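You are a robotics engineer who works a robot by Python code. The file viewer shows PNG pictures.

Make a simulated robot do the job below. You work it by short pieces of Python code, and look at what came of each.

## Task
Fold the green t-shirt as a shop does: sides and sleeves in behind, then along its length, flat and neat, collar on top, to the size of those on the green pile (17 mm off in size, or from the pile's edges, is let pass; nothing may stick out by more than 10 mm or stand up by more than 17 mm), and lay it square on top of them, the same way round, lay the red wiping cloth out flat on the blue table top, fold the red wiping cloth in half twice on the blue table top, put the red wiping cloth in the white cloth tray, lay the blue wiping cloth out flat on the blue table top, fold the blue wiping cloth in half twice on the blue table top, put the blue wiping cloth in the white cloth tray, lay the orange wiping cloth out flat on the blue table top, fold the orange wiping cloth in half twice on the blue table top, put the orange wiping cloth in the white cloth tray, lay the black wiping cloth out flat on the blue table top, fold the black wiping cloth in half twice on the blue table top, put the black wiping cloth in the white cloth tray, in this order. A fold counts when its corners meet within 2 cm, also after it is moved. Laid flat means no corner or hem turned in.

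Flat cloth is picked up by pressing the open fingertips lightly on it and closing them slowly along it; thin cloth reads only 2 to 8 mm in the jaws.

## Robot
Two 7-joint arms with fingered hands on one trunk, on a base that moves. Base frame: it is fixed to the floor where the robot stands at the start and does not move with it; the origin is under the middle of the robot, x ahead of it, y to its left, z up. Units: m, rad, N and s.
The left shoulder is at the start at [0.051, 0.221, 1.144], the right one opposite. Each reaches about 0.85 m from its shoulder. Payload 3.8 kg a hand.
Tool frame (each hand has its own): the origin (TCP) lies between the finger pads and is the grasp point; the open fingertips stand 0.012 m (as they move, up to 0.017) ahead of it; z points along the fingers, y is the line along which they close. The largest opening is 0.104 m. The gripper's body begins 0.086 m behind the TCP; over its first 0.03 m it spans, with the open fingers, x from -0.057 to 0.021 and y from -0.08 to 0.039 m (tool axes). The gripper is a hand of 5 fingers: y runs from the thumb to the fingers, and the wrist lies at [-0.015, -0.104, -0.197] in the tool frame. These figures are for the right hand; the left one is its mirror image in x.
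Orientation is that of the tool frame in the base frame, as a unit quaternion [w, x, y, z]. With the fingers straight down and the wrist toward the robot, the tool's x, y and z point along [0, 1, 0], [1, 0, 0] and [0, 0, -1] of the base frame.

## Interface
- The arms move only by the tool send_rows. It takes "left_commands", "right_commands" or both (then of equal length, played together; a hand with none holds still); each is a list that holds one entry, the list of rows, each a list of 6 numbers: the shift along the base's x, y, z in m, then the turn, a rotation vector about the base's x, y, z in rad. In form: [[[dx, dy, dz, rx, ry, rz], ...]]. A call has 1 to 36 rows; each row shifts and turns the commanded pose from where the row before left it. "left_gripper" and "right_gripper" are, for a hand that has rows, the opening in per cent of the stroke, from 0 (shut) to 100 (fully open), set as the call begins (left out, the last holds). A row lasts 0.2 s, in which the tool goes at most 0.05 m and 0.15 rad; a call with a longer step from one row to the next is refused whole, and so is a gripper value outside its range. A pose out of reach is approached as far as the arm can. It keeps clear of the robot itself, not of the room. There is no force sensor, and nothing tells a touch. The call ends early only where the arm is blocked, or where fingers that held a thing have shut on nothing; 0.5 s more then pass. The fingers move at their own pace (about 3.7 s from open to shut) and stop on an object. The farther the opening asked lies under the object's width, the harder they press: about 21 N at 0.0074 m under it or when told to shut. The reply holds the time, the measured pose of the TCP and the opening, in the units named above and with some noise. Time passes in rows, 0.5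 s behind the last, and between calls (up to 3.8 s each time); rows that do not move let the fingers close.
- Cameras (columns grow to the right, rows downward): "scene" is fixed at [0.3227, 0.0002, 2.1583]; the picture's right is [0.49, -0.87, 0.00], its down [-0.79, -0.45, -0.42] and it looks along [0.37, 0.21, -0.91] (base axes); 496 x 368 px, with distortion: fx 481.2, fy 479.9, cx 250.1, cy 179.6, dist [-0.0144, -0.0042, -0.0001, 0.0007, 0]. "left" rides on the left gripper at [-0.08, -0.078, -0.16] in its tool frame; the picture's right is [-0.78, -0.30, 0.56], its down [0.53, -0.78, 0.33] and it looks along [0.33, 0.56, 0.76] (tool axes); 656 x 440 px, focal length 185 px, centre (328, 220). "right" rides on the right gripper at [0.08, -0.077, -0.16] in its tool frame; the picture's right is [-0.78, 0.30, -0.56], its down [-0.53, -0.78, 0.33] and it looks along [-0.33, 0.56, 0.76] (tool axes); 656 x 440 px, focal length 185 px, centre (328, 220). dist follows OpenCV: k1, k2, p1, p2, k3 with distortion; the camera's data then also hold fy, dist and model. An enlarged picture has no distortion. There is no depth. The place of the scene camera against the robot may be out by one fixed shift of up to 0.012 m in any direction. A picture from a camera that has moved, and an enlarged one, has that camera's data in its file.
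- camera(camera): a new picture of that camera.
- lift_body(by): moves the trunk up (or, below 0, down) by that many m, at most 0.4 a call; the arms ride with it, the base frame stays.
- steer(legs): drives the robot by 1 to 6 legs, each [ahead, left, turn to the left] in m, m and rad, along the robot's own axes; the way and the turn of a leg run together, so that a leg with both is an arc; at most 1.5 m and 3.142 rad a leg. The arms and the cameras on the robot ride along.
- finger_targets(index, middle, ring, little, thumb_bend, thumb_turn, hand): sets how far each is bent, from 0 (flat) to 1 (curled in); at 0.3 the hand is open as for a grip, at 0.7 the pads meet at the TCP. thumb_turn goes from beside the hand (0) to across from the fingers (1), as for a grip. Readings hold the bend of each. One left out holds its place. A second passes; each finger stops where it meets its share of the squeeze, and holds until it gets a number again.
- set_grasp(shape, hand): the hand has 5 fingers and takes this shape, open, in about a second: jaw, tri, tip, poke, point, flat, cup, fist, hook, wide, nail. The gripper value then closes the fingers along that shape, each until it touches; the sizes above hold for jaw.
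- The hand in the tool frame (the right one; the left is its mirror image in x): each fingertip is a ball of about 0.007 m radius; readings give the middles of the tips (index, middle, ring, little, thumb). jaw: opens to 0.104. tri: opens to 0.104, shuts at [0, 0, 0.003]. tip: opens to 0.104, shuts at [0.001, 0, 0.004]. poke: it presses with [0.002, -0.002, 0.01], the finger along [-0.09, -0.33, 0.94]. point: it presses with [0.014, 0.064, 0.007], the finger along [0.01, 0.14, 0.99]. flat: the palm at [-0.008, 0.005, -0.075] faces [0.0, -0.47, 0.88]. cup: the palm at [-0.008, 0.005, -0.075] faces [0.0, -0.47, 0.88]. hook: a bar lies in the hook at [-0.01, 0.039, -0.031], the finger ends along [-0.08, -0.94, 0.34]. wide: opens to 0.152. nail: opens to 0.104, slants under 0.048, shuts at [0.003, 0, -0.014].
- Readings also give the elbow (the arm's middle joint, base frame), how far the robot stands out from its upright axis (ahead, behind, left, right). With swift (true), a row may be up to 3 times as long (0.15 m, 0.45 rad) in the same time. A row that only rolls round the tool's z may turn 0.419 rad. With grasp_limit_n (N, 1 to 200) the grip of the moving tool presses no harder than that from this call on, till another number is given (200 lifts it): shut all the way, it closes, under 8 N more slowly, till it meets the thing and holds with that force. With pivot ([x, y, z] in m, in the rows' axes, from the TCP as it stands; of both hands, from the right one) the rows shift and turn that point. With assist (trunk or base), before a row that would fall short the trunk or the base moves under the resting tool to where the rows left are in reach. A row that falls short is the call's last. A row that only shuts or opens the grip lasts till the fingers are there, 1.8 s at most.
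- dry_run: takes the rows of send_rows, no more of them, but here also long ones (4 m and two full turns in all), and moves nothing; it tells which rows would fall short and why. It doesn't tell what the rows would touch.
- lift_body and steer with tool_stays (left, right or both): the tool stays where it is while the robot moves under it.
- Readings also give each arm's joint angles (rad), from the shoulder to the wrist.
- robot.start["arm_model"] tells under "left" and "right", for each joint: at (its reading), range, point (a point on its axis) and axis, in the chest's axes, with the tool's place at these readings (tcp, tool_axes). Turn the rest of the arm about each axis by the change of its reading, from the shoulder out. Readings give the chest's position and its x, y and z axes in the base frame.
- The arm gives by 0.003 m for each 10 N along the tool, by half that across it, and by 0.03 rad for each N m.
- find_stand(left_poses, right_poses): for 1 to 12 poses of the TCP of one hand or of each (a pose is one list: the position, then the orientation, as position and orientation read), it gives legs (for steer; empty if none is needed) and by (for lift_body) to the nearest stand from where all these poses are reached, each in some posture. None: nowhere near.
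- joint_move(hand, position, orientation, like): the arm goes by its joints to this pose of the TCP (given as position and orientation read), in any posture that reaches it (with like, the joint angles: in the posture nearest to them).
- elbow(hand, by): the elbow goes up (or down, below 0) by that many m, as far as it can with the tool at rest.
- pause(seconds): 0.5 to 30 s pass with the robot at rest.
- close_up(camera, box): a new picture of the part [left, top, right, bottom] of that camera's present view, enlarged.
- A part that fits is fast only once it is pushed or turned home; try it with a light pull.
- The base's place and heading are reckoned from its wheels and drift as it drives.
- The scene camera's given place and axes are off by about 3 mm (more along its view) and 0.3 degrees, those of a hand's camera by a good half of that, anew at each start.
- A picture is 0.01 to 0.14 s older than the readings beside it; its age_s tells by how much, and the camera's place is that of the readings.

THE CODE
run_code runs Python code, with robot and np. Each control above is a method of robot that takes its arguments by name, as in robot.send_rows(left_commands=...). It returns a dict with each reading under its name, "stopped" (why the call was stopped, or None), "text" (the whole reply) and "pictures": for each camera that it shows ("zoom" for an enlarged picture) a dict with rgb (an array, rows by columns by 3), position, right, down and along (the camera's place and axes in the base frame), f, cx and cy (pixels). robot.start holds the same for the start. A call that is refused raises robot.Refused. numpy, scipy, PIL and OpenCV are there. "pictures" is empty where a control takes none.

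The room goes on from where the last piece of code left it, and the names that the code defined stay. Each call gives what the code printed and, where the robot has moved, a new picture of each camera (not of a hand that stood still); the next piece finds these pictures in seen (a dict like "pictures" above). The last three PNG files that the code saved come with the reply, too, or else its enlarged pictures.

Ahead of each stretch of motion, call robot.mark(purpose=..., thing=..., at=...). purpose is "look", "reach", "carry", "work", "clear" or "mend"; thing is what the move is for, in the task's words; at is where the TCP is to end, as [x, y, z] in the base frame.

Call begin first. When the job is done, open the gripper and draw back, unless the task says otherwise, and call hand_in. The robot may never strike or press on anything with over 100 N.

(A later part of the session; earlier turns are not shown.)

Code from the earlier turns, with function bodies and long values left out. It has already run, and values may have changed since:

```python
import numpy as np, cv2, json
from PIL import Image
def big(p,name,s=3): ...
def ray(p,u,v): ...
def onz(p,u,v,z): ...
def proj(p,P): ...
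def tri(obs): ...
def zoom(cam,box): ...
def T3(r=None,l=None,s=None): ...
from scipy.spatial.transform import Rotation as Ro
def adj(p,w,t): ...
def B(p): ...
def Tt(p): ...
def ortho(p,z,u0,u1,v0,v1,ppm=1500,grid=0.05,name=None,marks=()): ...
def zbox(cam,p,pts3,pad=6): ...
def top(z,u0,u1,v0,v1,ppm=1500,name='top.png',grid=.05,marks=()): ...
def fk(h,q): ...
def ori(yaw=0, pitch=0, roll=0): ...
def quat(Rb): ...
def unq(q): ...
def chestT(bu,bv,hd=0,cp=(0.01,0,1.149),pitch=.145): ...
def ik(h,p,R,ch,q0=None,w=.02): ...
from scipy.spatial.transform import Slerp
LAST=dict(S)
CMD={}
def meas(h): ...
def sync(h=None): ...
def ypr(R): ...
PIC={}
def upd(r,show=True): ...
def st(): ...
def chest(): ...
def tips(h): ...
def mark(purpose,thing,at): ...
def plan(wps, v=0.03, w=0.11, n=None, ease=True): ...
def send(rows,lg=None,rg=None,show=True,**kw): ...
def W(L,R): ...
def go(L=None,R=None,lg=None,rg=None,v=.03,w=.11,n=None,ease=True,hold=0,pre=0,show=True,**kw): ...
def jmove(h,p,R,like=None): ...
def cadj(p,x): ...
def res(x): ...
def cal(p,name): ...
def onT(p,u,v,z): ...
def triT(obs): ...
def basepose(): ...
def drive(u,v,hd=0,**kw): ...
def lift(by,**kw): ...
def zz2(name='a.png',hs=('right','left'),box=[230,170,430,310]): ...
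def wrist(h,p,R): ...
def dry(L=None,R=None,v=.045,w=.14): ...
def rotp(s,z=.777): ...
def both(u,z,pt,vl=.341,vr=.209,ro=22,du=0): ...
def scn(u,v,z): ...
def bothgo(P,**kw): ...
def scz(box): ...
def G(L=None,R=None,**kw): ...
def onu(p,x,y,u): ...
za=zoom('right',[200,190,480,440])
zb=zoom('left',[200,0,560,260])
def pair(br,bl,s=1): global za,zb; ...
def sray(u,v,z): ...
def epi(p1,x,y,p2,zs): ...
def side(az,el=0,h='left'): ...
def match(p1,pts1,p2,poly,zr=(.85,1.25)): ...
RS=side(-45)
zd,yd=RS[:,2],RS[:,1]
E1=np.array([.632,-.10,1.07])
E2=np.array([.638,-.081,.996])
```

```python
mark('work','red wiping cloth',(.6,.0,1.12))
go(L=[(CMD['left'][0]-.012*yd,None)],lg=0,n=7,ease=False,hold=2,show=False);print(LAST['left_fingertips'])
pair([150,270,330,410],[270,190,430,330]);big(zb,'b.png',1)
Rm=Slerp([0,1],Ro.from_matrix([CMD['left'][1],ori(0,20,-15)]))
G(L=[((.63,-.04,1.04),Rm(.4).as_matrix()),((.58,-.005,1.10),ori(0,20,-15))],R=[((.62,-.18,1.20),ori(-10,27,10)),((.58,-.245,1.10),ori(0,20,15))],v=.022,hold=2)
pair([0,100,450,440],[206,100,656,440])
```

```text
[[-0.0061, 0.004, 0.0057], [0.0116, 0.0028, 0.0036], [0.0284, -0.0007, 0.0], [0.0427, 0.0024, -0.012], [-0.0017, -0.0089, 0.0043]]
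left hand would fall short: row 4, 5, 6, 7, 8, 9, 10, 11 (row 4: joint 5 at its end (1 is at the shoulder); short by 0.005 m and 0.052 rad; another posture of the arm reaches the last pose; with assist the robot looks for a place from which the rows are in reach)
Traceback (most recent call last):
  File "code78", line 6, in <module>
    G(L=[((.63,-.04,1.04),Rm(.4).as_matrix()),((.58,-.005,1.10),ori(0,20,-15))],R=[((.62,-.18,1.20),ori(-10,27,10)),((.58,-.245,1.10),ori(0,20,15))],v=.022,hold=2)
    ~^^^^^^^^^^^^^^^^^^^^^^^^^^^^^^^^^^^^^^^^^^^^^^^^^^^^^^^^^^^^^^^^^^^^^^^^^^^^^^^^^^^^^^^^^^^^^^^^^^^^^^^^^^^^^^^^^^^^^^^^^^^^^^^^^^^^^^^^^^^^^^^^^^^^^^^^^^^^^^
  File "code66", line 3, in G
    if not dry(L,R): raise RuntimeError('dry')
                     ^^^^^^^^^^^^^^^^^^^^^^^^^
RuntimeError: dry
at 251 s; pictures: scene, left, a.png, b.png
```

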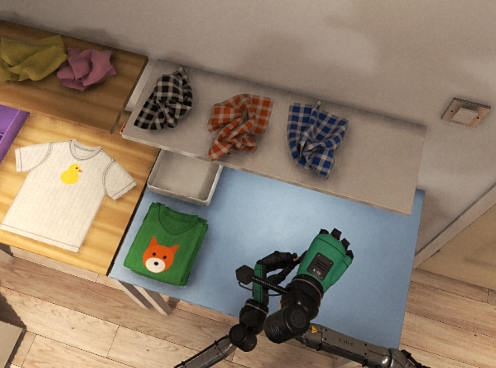

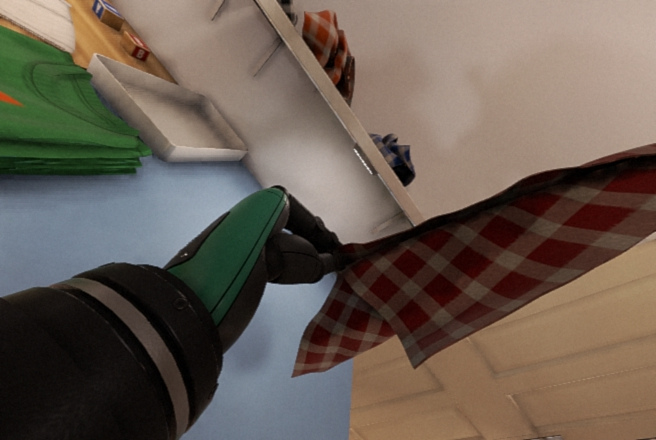

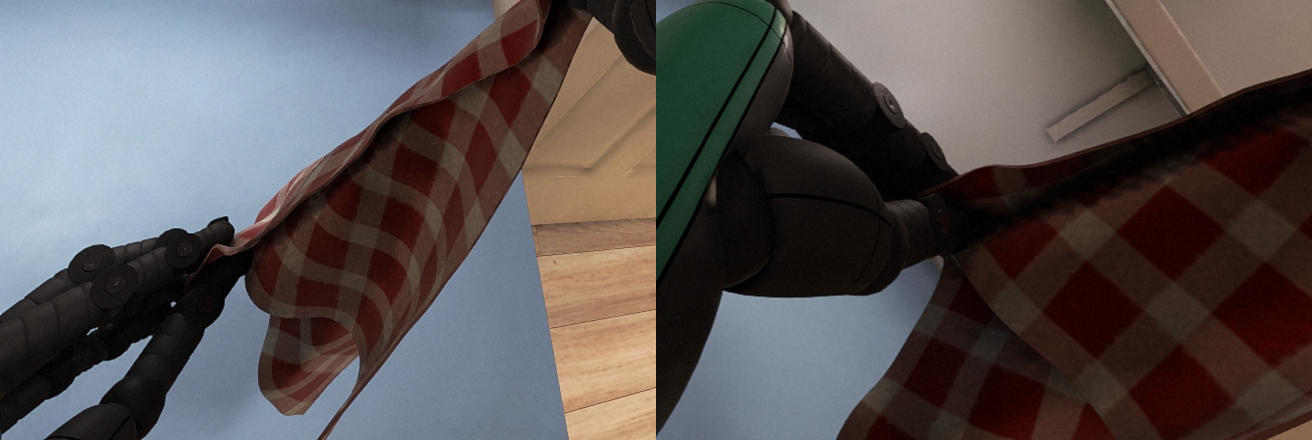

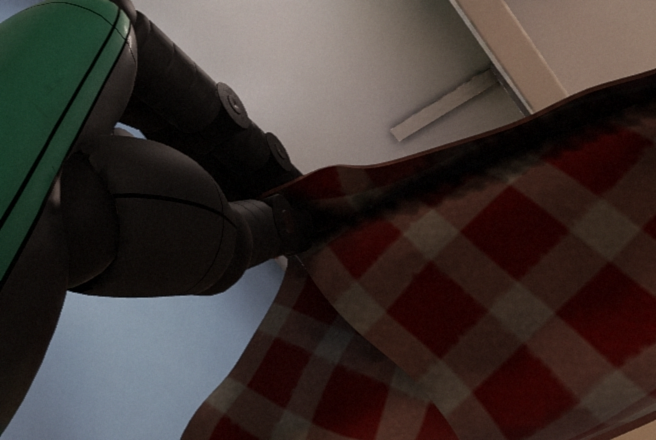

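```python
def jori(h,p1,R1,n=5,q1=None,seed=(.5,.4,-.3,2.0,.5,-1.4,.4)):
    q0=np.array(LAST[h+'_joint angles']);c,Rc=chest()
    if q1 is None:
        q1,e,_,_=ik(h,p1,R1,(c,Rc),seed)
        if e>.003: print('ik err',e)
    Rs=[Rc@fk(h,q0+(q1-q0)*s)[1] for s in np.linspace(0,1,n+1)[1:]];Rs[-1]=R1
    return Rs
def line(p0,p1,n,bow=(0,0,0)):
    return [np.array(p0)+(np.array(p1)-np.array(p0))*s+np.array(bow)*np.sin(np.pi*s) for s in np.linspace(0,1,n+1)[1:]]
def slerp(R0_,R1_,n): return list(Slerp([0,1],Ro.from_matrix([R0_,R1_]))(np.linspace(0,1,n+1)[1:]).as_matrix())
pl,pr=(.60,-.005,1.08),(.60,-.245,1.08)
L=list(zip(line(CMD['left'][0],pl,6,(0,.02,-.01)),jori('left',pl,ori(0,20,-15),6)))
Rr=list(zip(line(CMD['right'][0],pr,6,(0,-.02,.01)),slerp(CMD['right'][1],ori(0,20,15),6)))
print([round(np.linalg.norm(a[0]-b[0]),3) for a,b in zip(L,Rr)],[ypr(a[1]) for a in L])
G(L,Rr,v=.022,hold=2)
pair([0,100,450,440],[206,100,656,440])
```

```text
[np.float64(0.242), np.float64(0.236), np.float64(0.234), np.float64(0.233), np.float64(0.233), np.float64(0.24)] [array([  31.9,   19.9, -100.7]), array([ 15. ,  38.2, -94.2]), array([ -9.2,  45.8, -68.9]), array([-24.5,  39.2, -42. ]), array([-19.7,  27.9, -24.8]), array([  0.,  20., -15.])]
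dry ok
l [ 0.6   -0.006  1.08 ] [ -0.1  19.8 -14.8] err [ 0.  -0.8 -0.2] w 0.0 elb [0.279 0.291 1.049] q [ 0.75  0.83 -0.52  2.3   0.6  -1.37  0.97]
r [ 0.6   -0.247  1.08 ] [-0.1 19.9 15. ] err [ 0.4 -1.7 -0.3] w 0.0 elb [ 0.294 -0.588  1.113] q [ 1.06  0.99 -0.86  2.3   0.64 -1.27  1.21]
at 259 s; pictures: scene, right, left, a.png
```

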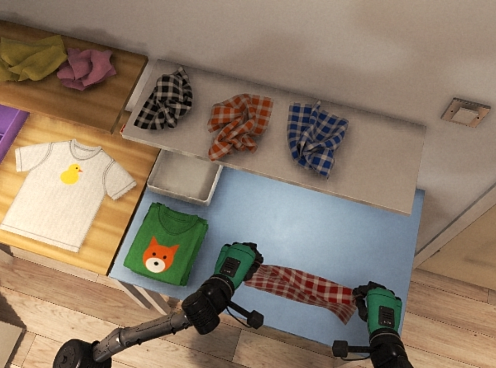

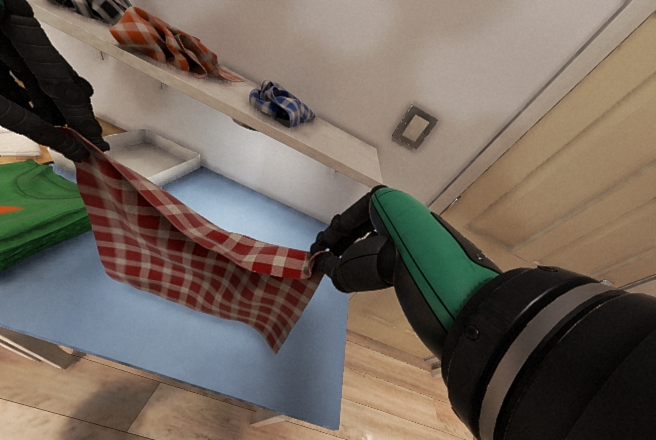

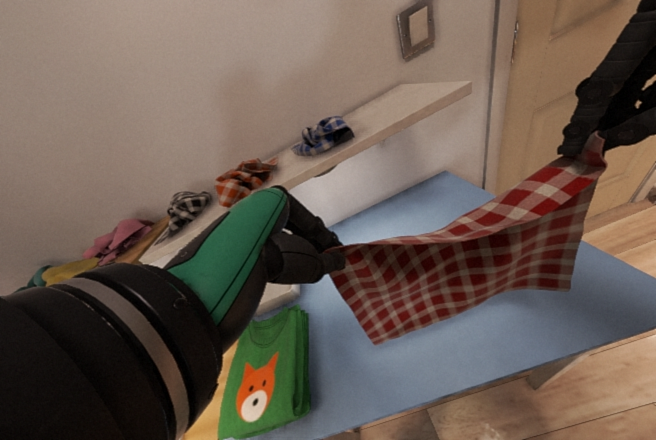

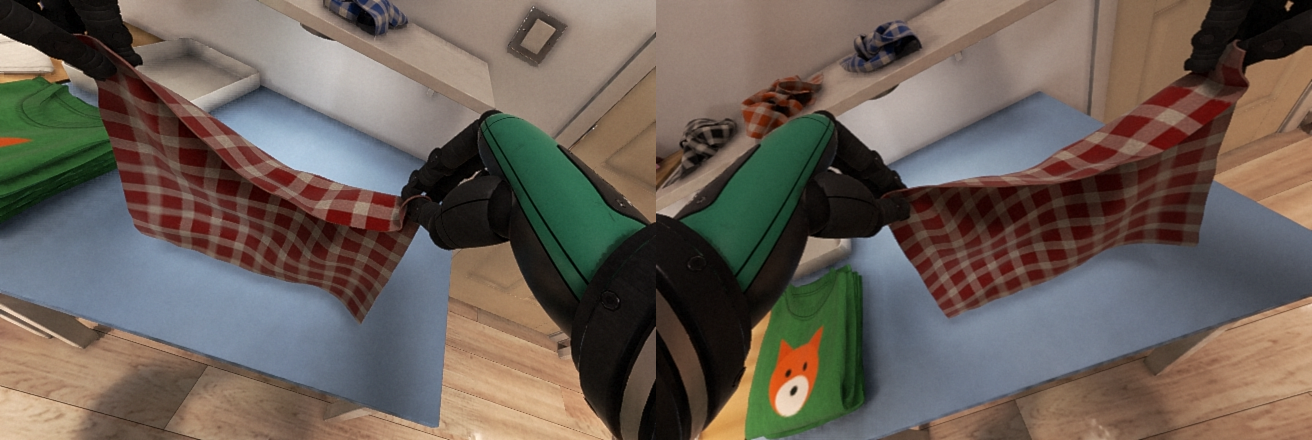

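```python
a=triT([(za,134,231),(zb,951-656,319)]);b=triT([(za,362,324),(zb,1199-656,244)]);print(a,b,np.linalg.norm(a[0]-b[0]))
pair([250,220,370,300],[520,100,656,200])
```

```text
(array([0.584, 0.016, 0.854]), [array([-1.5,  1.4]), array([-0.6, -1.6])]) (array([ 0.571, -0.272,  0.856]), [array([-2. ,  4.6]), array([-4.5, -4.6])]) 0.2878423353157072
at 260 s; pictures: a.png
```

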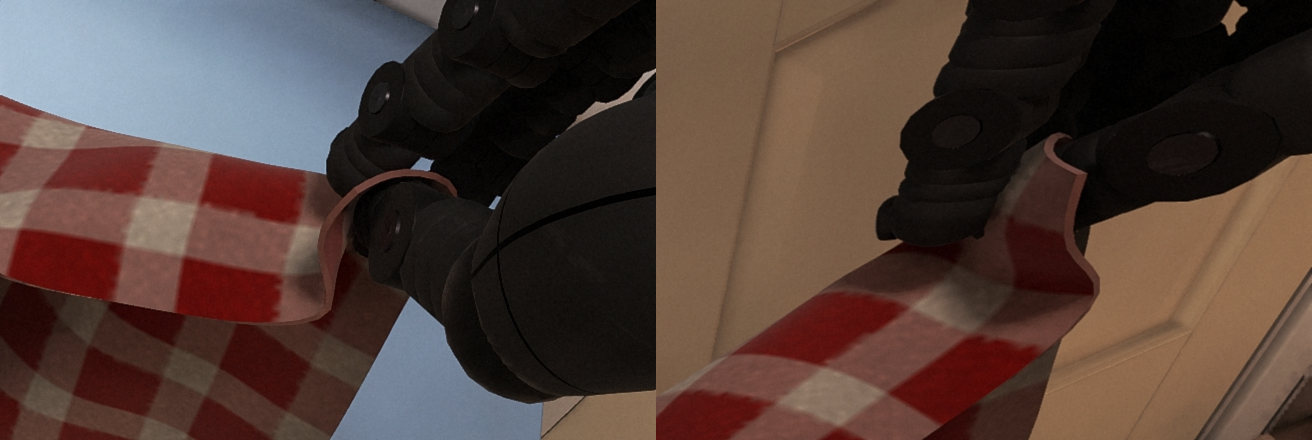

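```python
def two(u,z,pt,vc,hw,ro=15,du=0): return ((u+du,vc+hw,z),ori(0,pt,-ro)),((u-du,vc-hw,z),ori(0,pt,ro))
mark('work','red wiping cloth',(.755,-.256,.78))
bothgo([two(.535,1.07,6,-.125,.13)],v=.018,show=False)
lift(-.1)
pair([0,100,450,440],[206,100,656,440])
```

```text
dry ok
l [0.534 0.004 0.971] [ -0.    5.9 -15. ] err [0. 0. 0.] w 0.0 elb [0.301 0.295 0.933] q [ 0.8   0.82 -0.31  2.5   0.87 -1.72  1.03]
r [ 0.535 -0.256  0.972] [ 0.   6.1 15.1] err [0. 0. 0.] w 0.0 elb [ 0.313 -0.581  0.967] q [ 0.94  0.93 -0.48  2.51  0.91 -1.64  1.17]
[ 0.127 -0.135  1.097] [ 0.978  0.005 -0.209] [-0.173, 0.284]
at 263 s; pictures: scene, right, left, a.png
```

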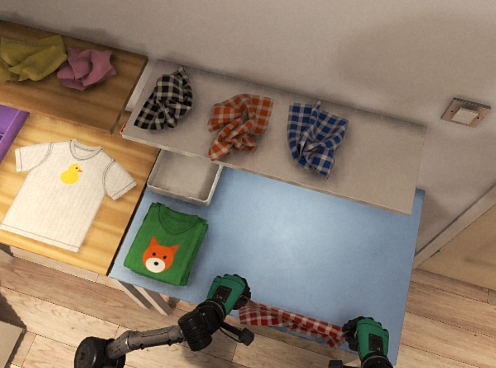

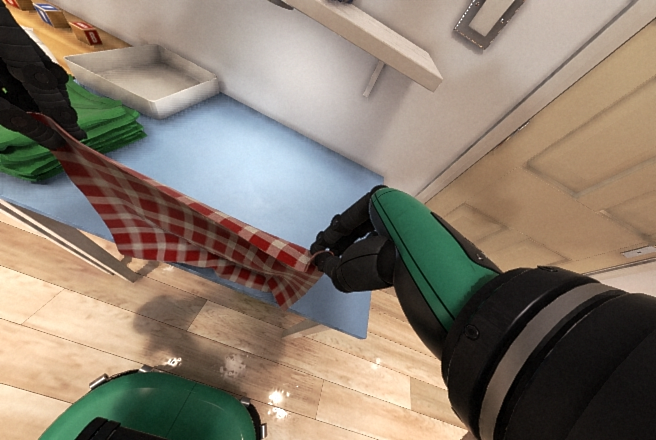

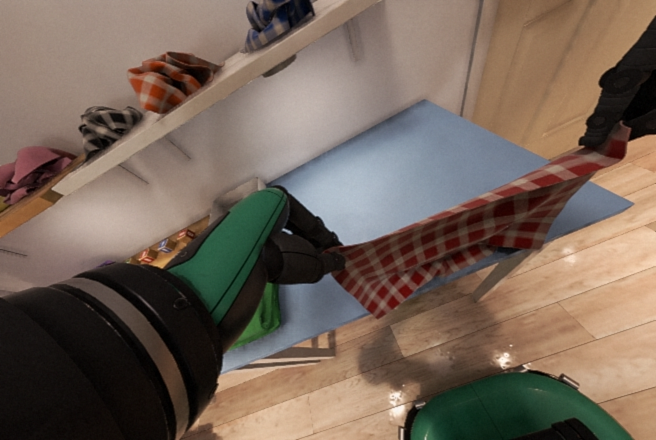

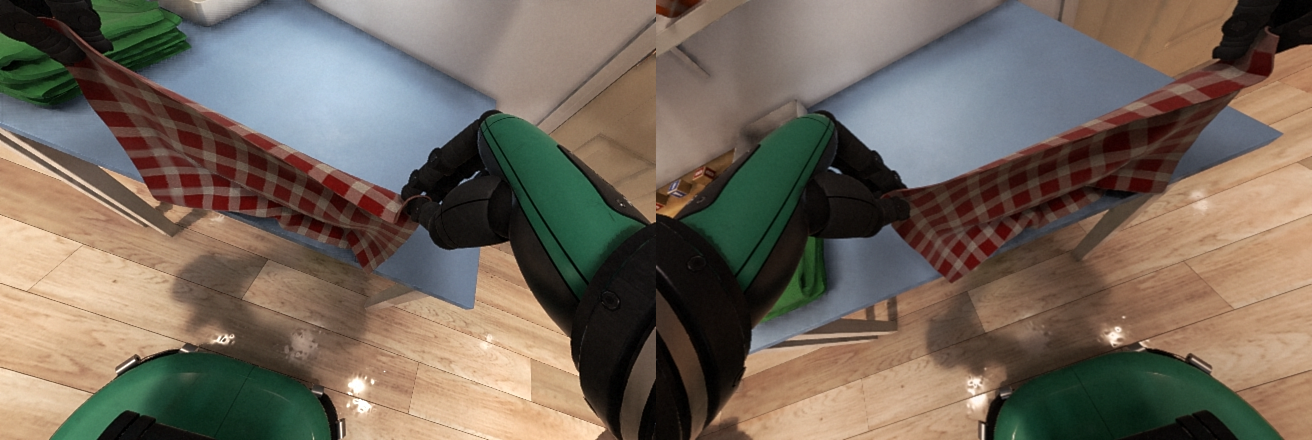

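```python
bothgo([two(.545,.92,4,-.125,.13),two(.60,.855,-3,-.125,.13),two(.68,.803,-15,-.125,.13),two(.745,.783,-25,-.125,.13)],v=.018)
pair([0,150,450,440],[206,150,656,440]);zt=top(.758,.48,.84,-.34,.08,2000,'b.png')
```

```text
dry ok
l [0.745 0.005 0.781] [  0.  -24.7 -14.9] err [ 0.1  0.  -2. ] w 0.0 elb [0.414 0.16  0.951] q [ 1.2   0.31 -0.65  1.02  0.83 -1.49  0.48]
r [ 0.745 -0.255  0.782] [ -0.  -25.2  15.1] err [ 0.1  0.  -1.4] w 0.0 elb [ 0.421 -0.431  0.961] q [ 1.24  0.34 -0.77  1.02  0.92 -1.45  0.55]
at 269 s; pictures: scene, right, left, a.png, b.png
```

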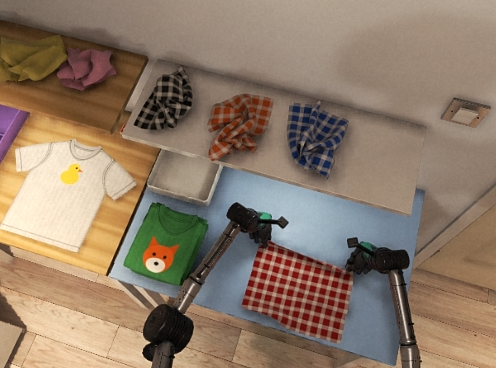

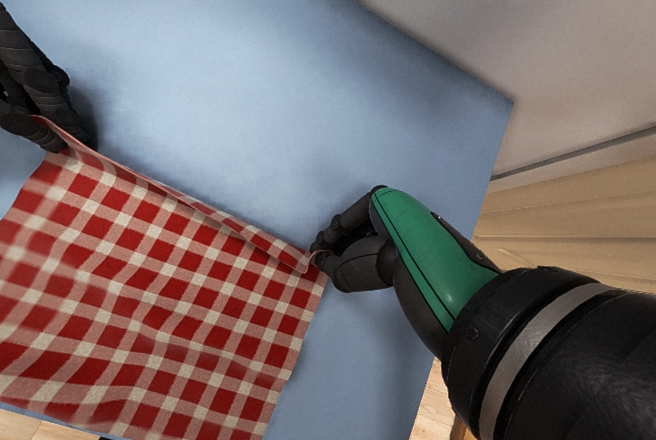

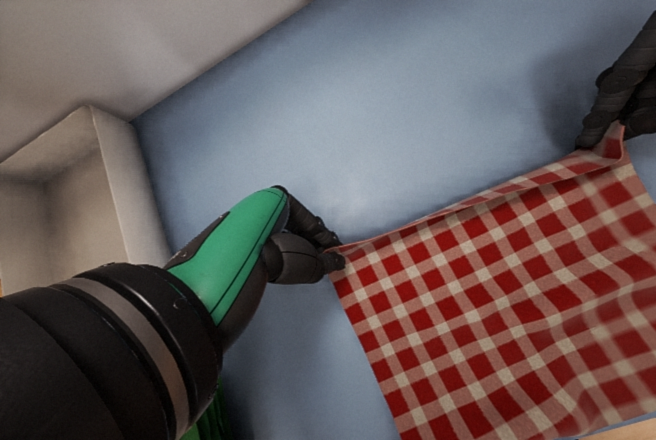

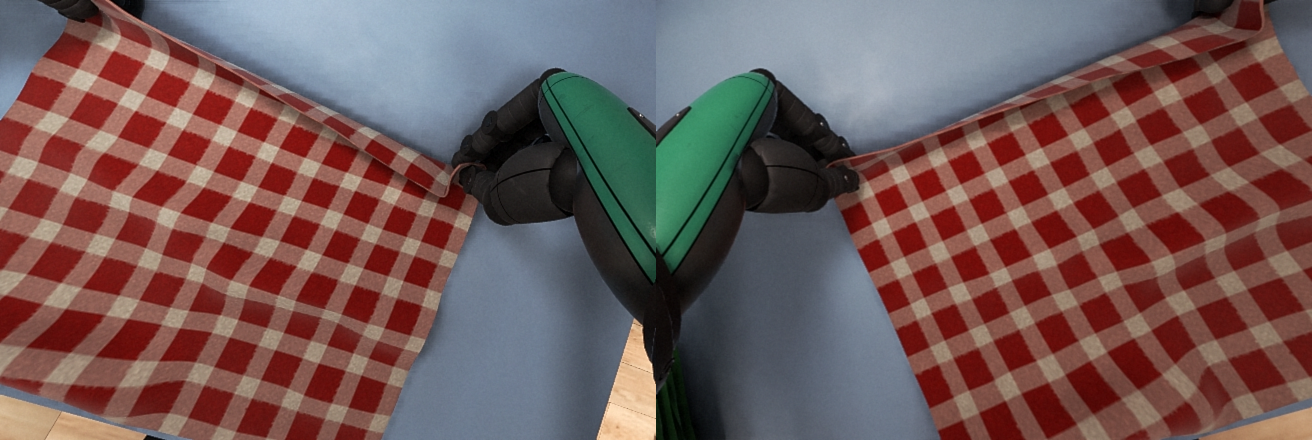

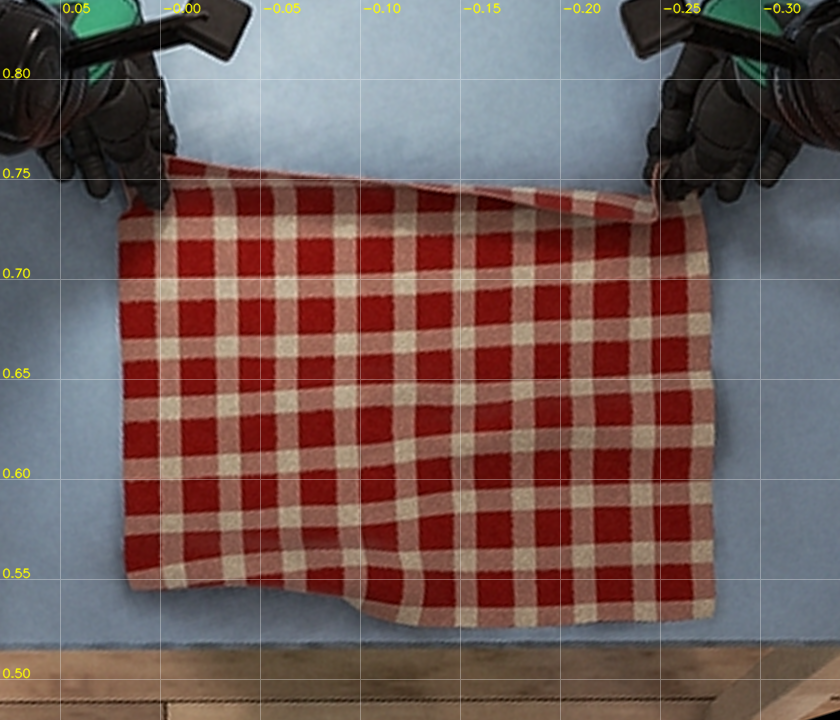

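```python
mark('mend','red wiping cloth',(.755,-.256,.78))
bothgo([two(.69,.86,-12,-.125,.13),two(.60,.975,0,-.125,.13),two(.555,1.0,3,-.125,.13)],v=.028,show=False)
drive(.025,-.13)
vc=(CMD['left'][0][1]+CMD['right'][0][1])/2
bothgo([two(.475,.95,5,-.125,.13),two(.485,.87,5,-.125,.13),two(.53,.825,0,-.125,.13),two(.59,.80,-10,-.125,.13)],v=.02)
pair([0,150,450,440],[206,150,656,440])
```

```text
dry ok
l [0.484 0.008 0.997] [ -0.3   2.9 -14.9] err [0. 0. 0.] w 0.0 elb [0.261 0.29  0.956] q [ 0.98  0.79 -0.38  2.37  0.96 -1.78  1.02]
r [ 0.484 -0.252  0.998] [-0.   2.7 15. ] err [0. 0. 0.] w 0.0 elb [ 0.273 -0.557  0.975] q [ 1.09  0.82 -0.5   2.37  0.98 -1.75  1.12]
base [ 0.028 -0.133 -0.001] [0.5, 0.38, 0.5, 0.5]
dry ok
l [0.59  0.004 0.801] [ -0.1  -9.9 -15.1] err [-0.3 -0.7  0.8] w 0.0 elb [0.259 0.246 0.903] q [ 0.84  0.62 -0.61  1.79  0.76 -1.42  0.76]
r [ 0.589 -0.255  0.8  ] [ 0.1 -9.9 15. ] err [-0.8  0.3  0.3] w 0.0 elb [ 0.269 -0.516  0.918] q [ 0.9   0.66 -0.71  1.8   0.79 -1.38  0.84]
at 277 s; pictures: scene, right, left, a.png
```

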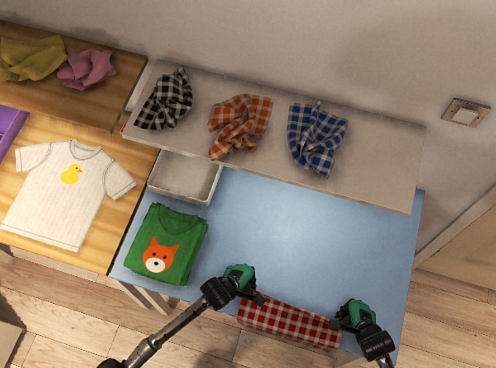

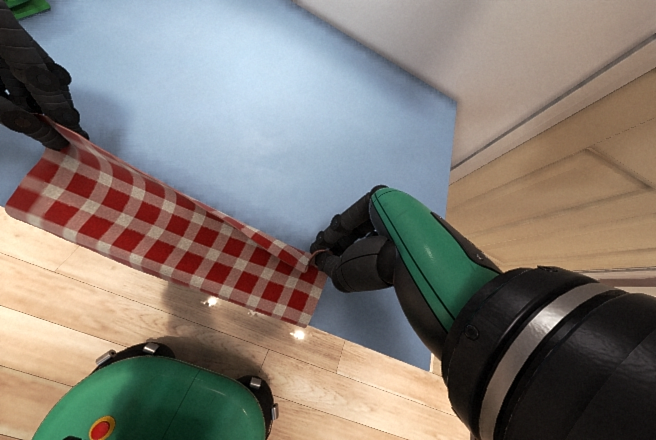

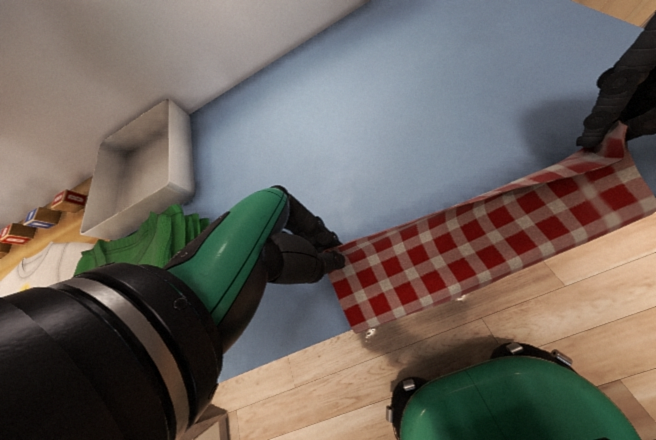

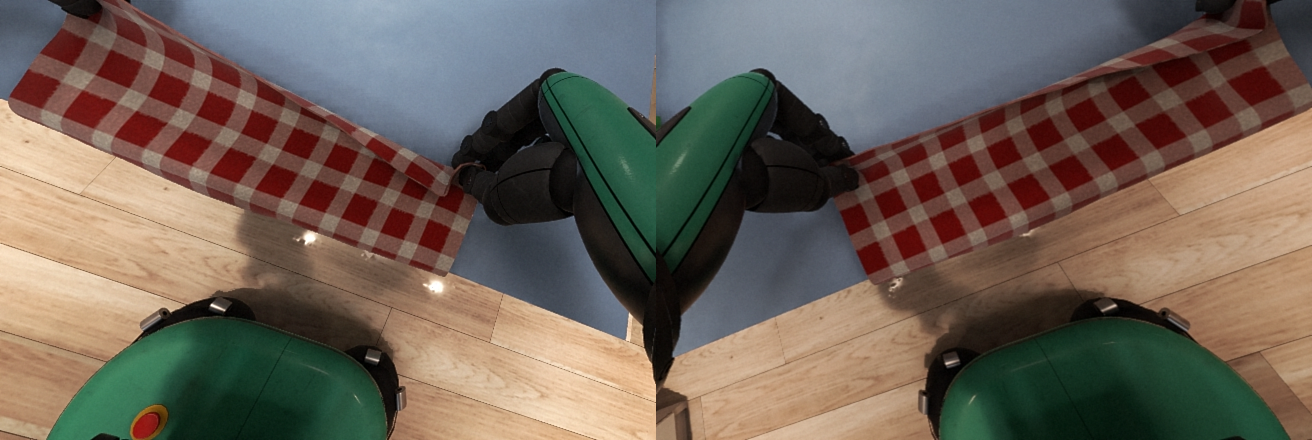

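```python
mark('work','red wiping cloth',(.75,-.256,.78))
drive(.115,-.133)
bothgo([two(.72,.787,-20,-.125,.13,du=.004),two(.756,.779,-28,-.125,.13,du=.005)],v=.015)
pair([0,150,450,440],[206,150,656,440]);zt=top(.758,.48,.84,-.34,.08,2000,'b.png')
```

```text
l [0.677 0.006 0.801] [ -0.1  -9.8 -15.1] err [0. 0. 0.] w 0.0 elb [0.345 0.248 0.903] q [ 0.84  0.62 -0.61  1.79  0.76 -1.42  0.76]
r [ 0.677 -0.253  0.801] [ 0.3 -9.9 15. ] err [0. 0. 0.] w 0.0 elb [ 0.357 -0.516  0.918] q [ 0.9   0.67 -0.71  1.8   0.79 -1.38  0.84]
base [ 0.115 -0.135  0.009] [0.62, 0.37, 0.46, 0.47]
dry ok
l [0.761 0.005 0.779] [ -0.1 -28.1 -15. ] err [ 0.4 -0.1  0.2] w 0.0 elb [0.439 0.152 0.964] q [ 1.25  0.27 -0.68  0.9   0.86 -1.5   0.46]
r [ 0.751 -0.255  0.779] [  0.  -28.   14.9] err [-0.1  0.5 -0.3] w 0.0 elb [ 0.436 -0.427  0.96 ] q [ 1.23  0.34 -0.76  1.01  0.93 -1.49  0.55]
at 282 s; pictures: scene, right, left, a.png, b.png
```

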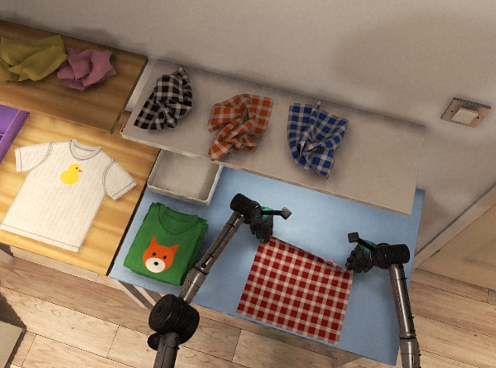

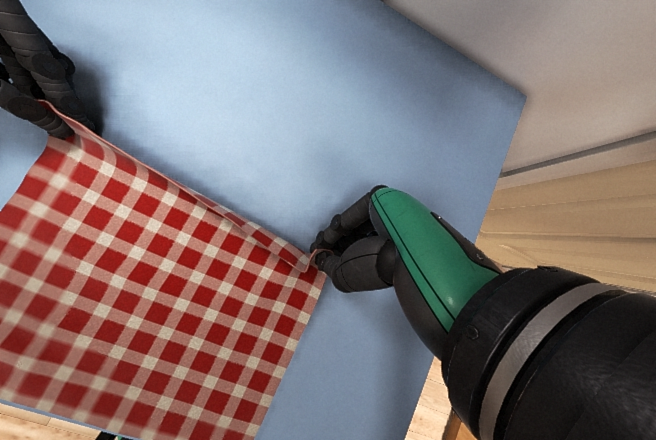

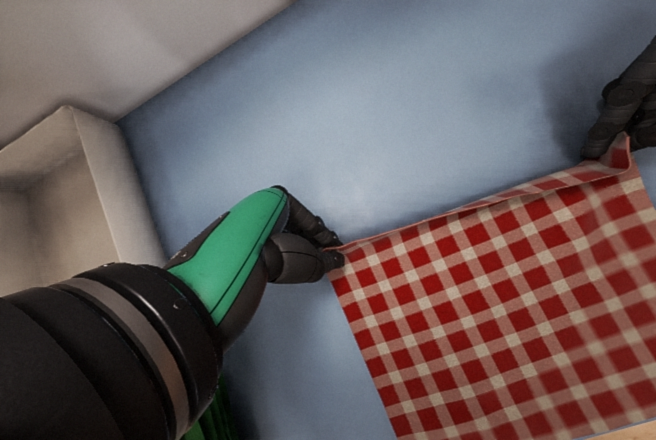

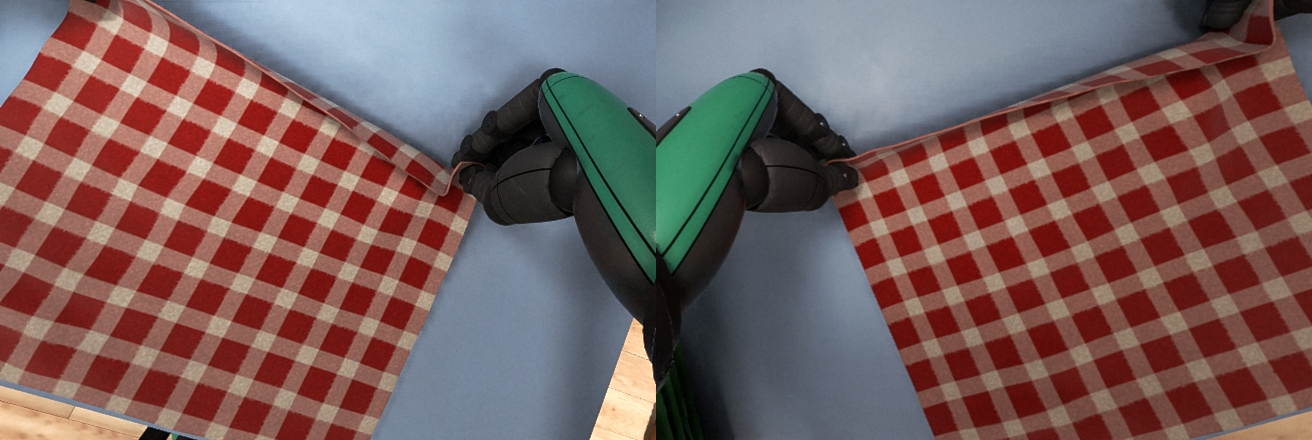

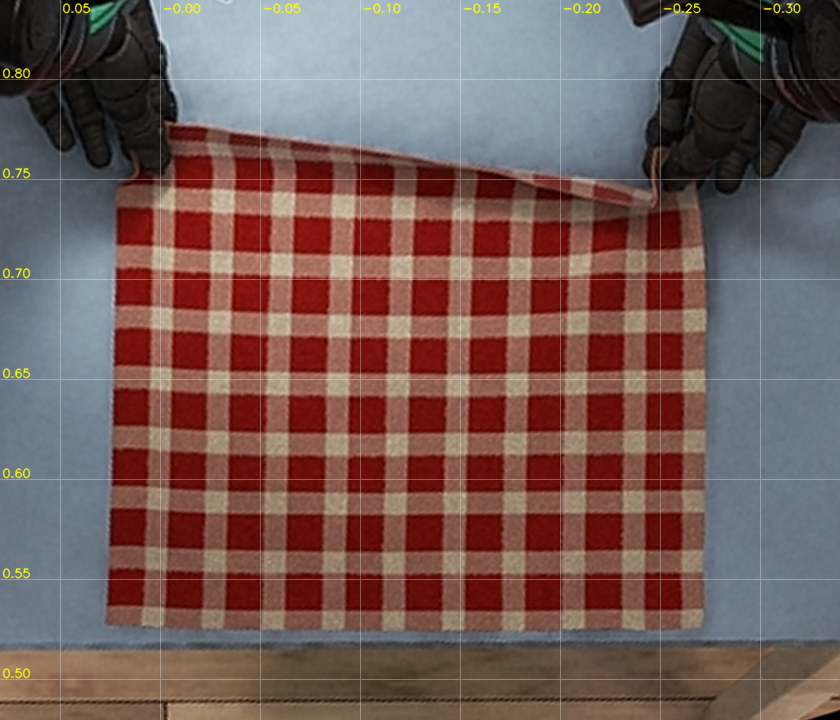

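```python
mark('clear','red wiping cloth',(.70,-.30,.86))
bothgo([two(.764,.780,-24,-.125,.129,du=.005),two(.785,.779,-10,-.125,.126,du=.003),two(.812,.781,0,-.125,.124)],lg=16,rg=16,v=.009,pre=2,show=False)
bothgo([two(.805,.81,8,-.125,.13),two(.66,.86,25,-.125,.165)],lg=45,rg=45,v=.035)
pair([0,150,450,440],[206,150,656,440]);zt=top(.758,.48,.84,-.34,.08,2000,'b.png')
```

```text
dry ok
dry ok
l [0.66 0.04 0.86] [  0.3  24.9 -15.1] err [ 0.5  0.1 -0.5] w 0.0442 elb [0.244 0.315 0.91 ] q [ 0.41  0.91 -0.41  2.25  0.33 -0.92  0.96]
r [ 0.661 -0.29   0.86 ] [-0. 25. 15.] err [ 0.8 -0.  -0.5] w 0.0451 elb [ 0.259 -0.588  0.932] q [ 0.5   1.   -0.53  2.26  0.28 -0.91  1.1 ]
at 287 s; pictures: scene, right, left, a.png, b.png
```

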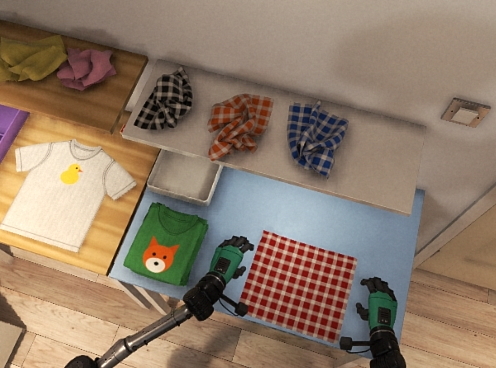

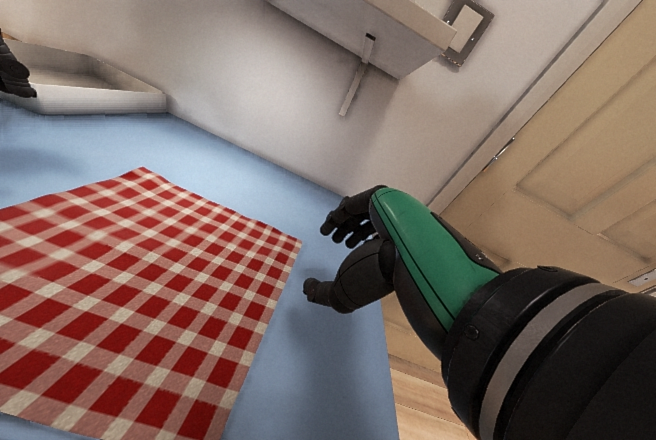

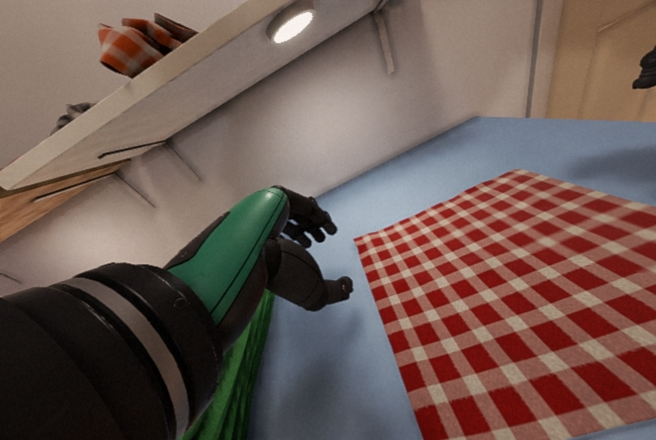

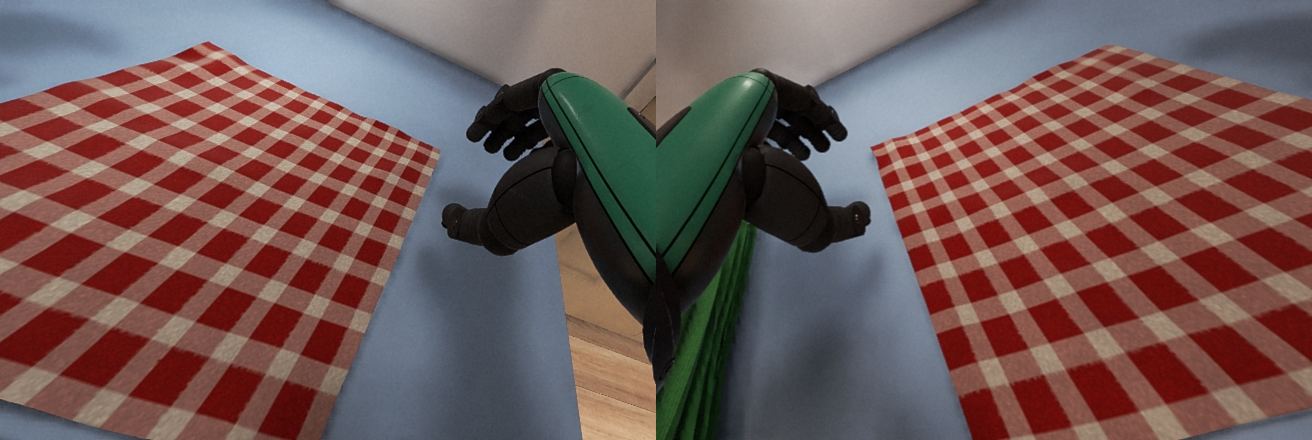

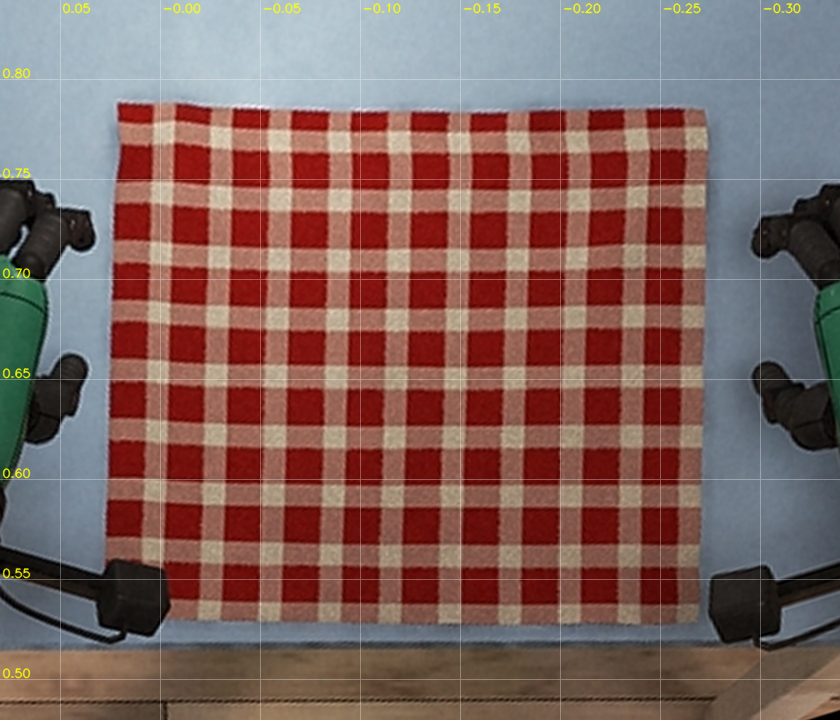

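```python
ZT=.758
print('FL',onT(za,208,42,ZT),onT(zb,871-656,147,ZT),'FR',onT(za,440,150,ZT),onT(zb,1107-656,45,ZT))
Image.fromarray(np.hstack([ortho(PIC['left'],ZT,.48,.84,-.34,.08,1500),ortho(PIC['right'],ZT,.48,.84,-.34,.08,1500)])).save('a.png')
```

```text
FL [0.79  0.025 0.758] [0.792 0.021 0.758] FR [ 0.787 -0.272  0.758] [ 0.784 -0.273  0.758]
Traceback (most recent call last):
  File "code86", line 4, in <module>
    Image.fromarray(np.hstack([ortho(PIC['left'],ZT,.48,.84,-.34,.08,1500),ortho(PIC['right'],ZT,.48,.84,-.34,.08,1500)])).save('a.png')
                                     ~~~^^^^^^^^
KeyError: 'left'
at 287 s; pictures: none, as the robot has not moved
```

```python
def hp(u,z,pt,vl,vr,ro,du=0,dz=0): return ((u+du,vl,z+dz),ori(0,pt,-ro)),((u-du,vr,z-dz),ori(0,pt,ro))
vl,vr=.012,-.253
mark('reach','red wiping cloth',(.538,vr,.736))
bothgo([hp(.55,.84,40,vl+.012,vr-.015,11),hp(.495,.79,55,vl,vr,8),hp(.50,.752,60,vl,vr,8),hp(.539,.748,60,vl,vr,8,.001)],lg=58,rg=58,v=.028,show=False)
bothgo([hp(.539,.7355,60,vl,vr,8,.001)],v=.007);print(tips('left'),tips('right'))
zs_=zz2(box=[200,150,480,400])
```

```text
left hand would fall short: row 3, 4 (row 3: joint 4 at its end (1 is at the shoulder); short by 0.035 m and 0.105 rad; another posture of the arm reaches the last pose; with assist the robot looks for a place from which the rows are in reach)
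right hand would fall short: row 2, 3 (row 2: joint 4 at its end (1 is at the shoulder); short by 0.003 m and 0.0 rad; another posture of the arm reaches the last pose; with assist the robot looks for a place from which the rows are in reach)
Traceback (most recent call last):
  File "code87", line 5, in <module>
    bothgo([hp(.55,.84,40,vl+.012,vr-.015,11),hp(.495,.79,55,vl,vr,8),hp(.50,.752,60,vl,vr,8),hp(.539,.748,60,vl,vr,8,.001)],lg=58,rg=58,v=.028,show=False)
    ~~~~~~^^^^^^^^^^^^^^^^^^^^^^^^^^^^^^^^^^^^^^^^^^^^^^^^^^^^^^^^^^^^^^^^^^^^^^^^^^^^^^^^^^^^^^^^^^^^^^^^^^^^^^^^^^^^^^^^^^^^^^^^^^^^^^^^^^^^^^^^^^^^^^^^^
  File "code60", line 4, in bothgo
    if not dry(L,Rr): raise RuntimeError('dry')
                      ^^^^^^^^^^^^^^^^^^^^^^^^^
RuntimeError: dry
at 287 s; pictures: scene
```

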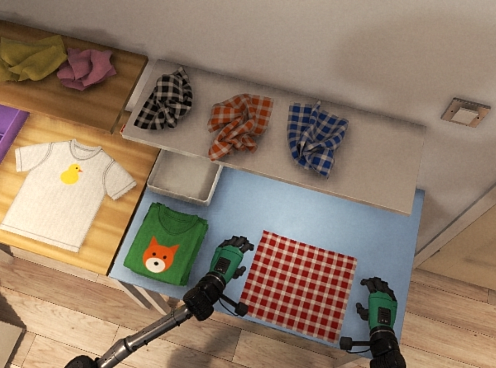

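```python
mark('reach','red wiping cloth',(.538,vr,.736))
bothgo([hp(.60,.822,38,vl+.015,vr-.02,12),hp(.53,.803,52,vl,vr,9),hp(.497,.775,59,vl,vr,8),hp(.505,.750,60,vl,vr,8),hp(.539,.747,60,vl,vr,8,.001)],lg=58,rg=58,v=.026,show=False)
bothgo([hp(.539,.7355,60,vl,vr,8,.001)],v=.007);print(tips('left'),tips('right'))
zs_=zz2(box=[200,150,480,400])
```

```text
dry ok
dry ok
l [0.54  0.013 0.736] [-0.1 60.1 -7.8] err [-0.4  0.8  0.3] w 0.0605 elb [0.064 0.227 0.856] q [-0.36  0.53 -0.44  2.04 -2.05 -0.63  2.31]
r [ 0.538 -0.254  0.735] [-1.  60.1  8.7] err [ 0.1 -0.5 -0.2] w 0.0608 elb [ 0.112 -0.522  0.86 ] q [-0.2   0.68 -0.68  2.04 -1.81 -0.85  2.16]
[[0.562 0.006 0.768]
 [0.564 0.023 0.767]
 [0.562 0.041 0.767]
 [0.554 0.058 0.773]
 [0.523 0.012 0.701]] [[ 0.559 -0.247  0.766]
 [ 0.562 -0.264  0.765]
 [ 0.56  -0.282  0.766]
 [ 0.552 -0.297  0.773]
 [ 0.521 -0.253  0.701]]
at 291 s; pictures: scene, right, left, a.png
```

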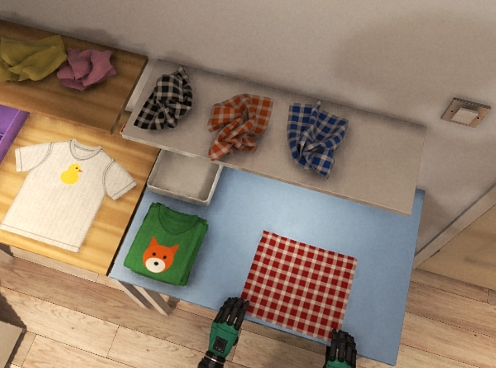

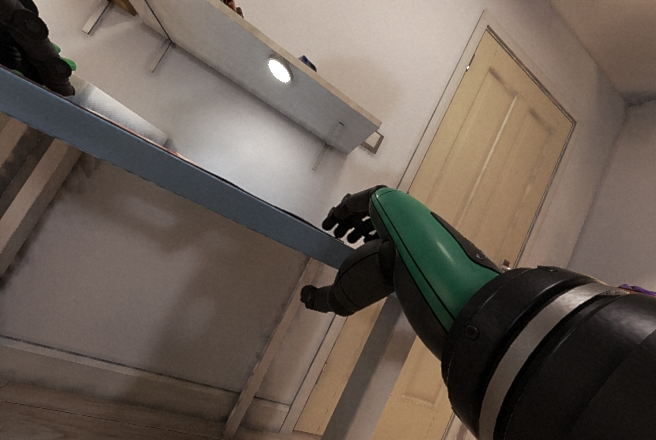

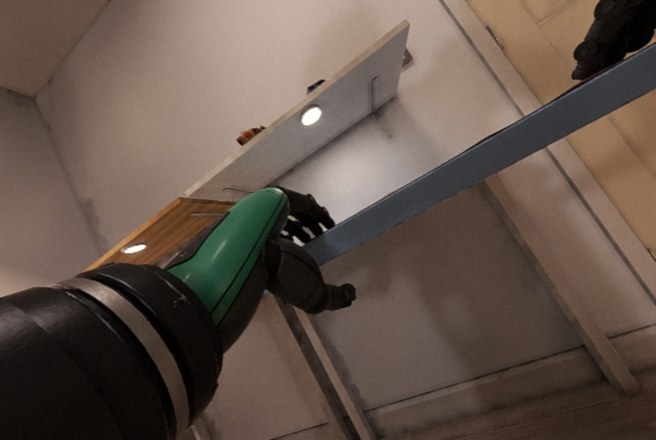

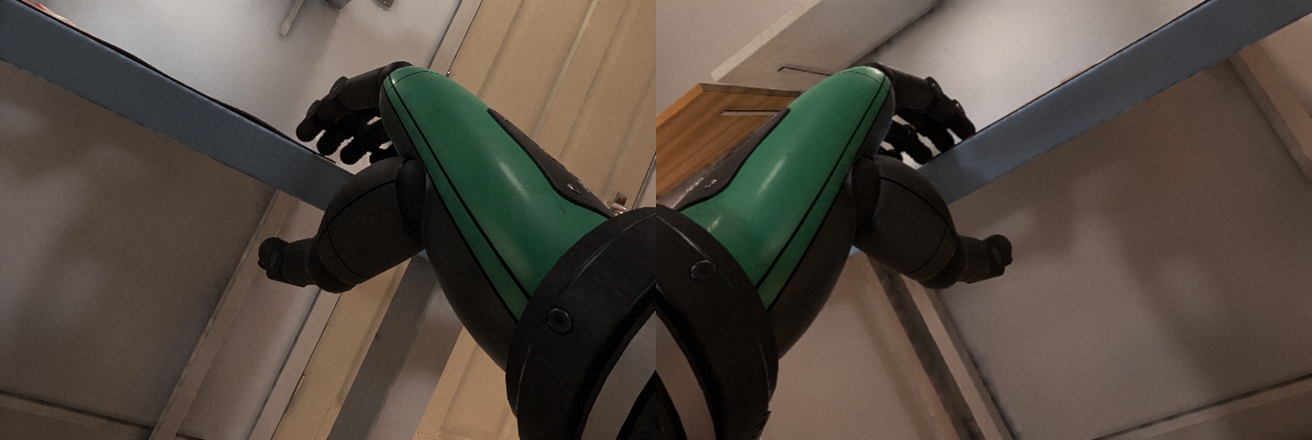

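```python
mark('work','red wiping cloth',(.507,vr,.768))
bothgo([hp(.539,.734,60,vl,vr,8,.001,.001)],n=1,show=True)
bothgo([hp(.502,.734,60,vl,vr,8,.001,.001),hp(.501,.741,60,vl,vr,8,.001,.001)],v=.01,show=False)
zs_=zz2(box=[200,150,480,400]);zt=top(.758,.46,.82,-.34,.08,1500,'b.png')
```

```text
dry ok
l [0.54  0.013 0.736] [-0.1 60.2 -7.7] err [-0.4  0.7  0.7] w 0.0616 elb [0.064 0.227 0.856] q [-0.36  0.53 -0.44  2.04 -2.05 -0.63  2.32]
r [ 0.538 -0.254  0.733] [-0.7 60.1  8.6] err [-0.1 -0.7  0.4] w 0.061 elb [ 0.113 -0.521  0.86 ] q [-0.19  0.68 -0.68  2.03 -1.82 -0.85  2.17]
dry ok
at 294 s; pictures: scene, right, left, a.png, b.png
```

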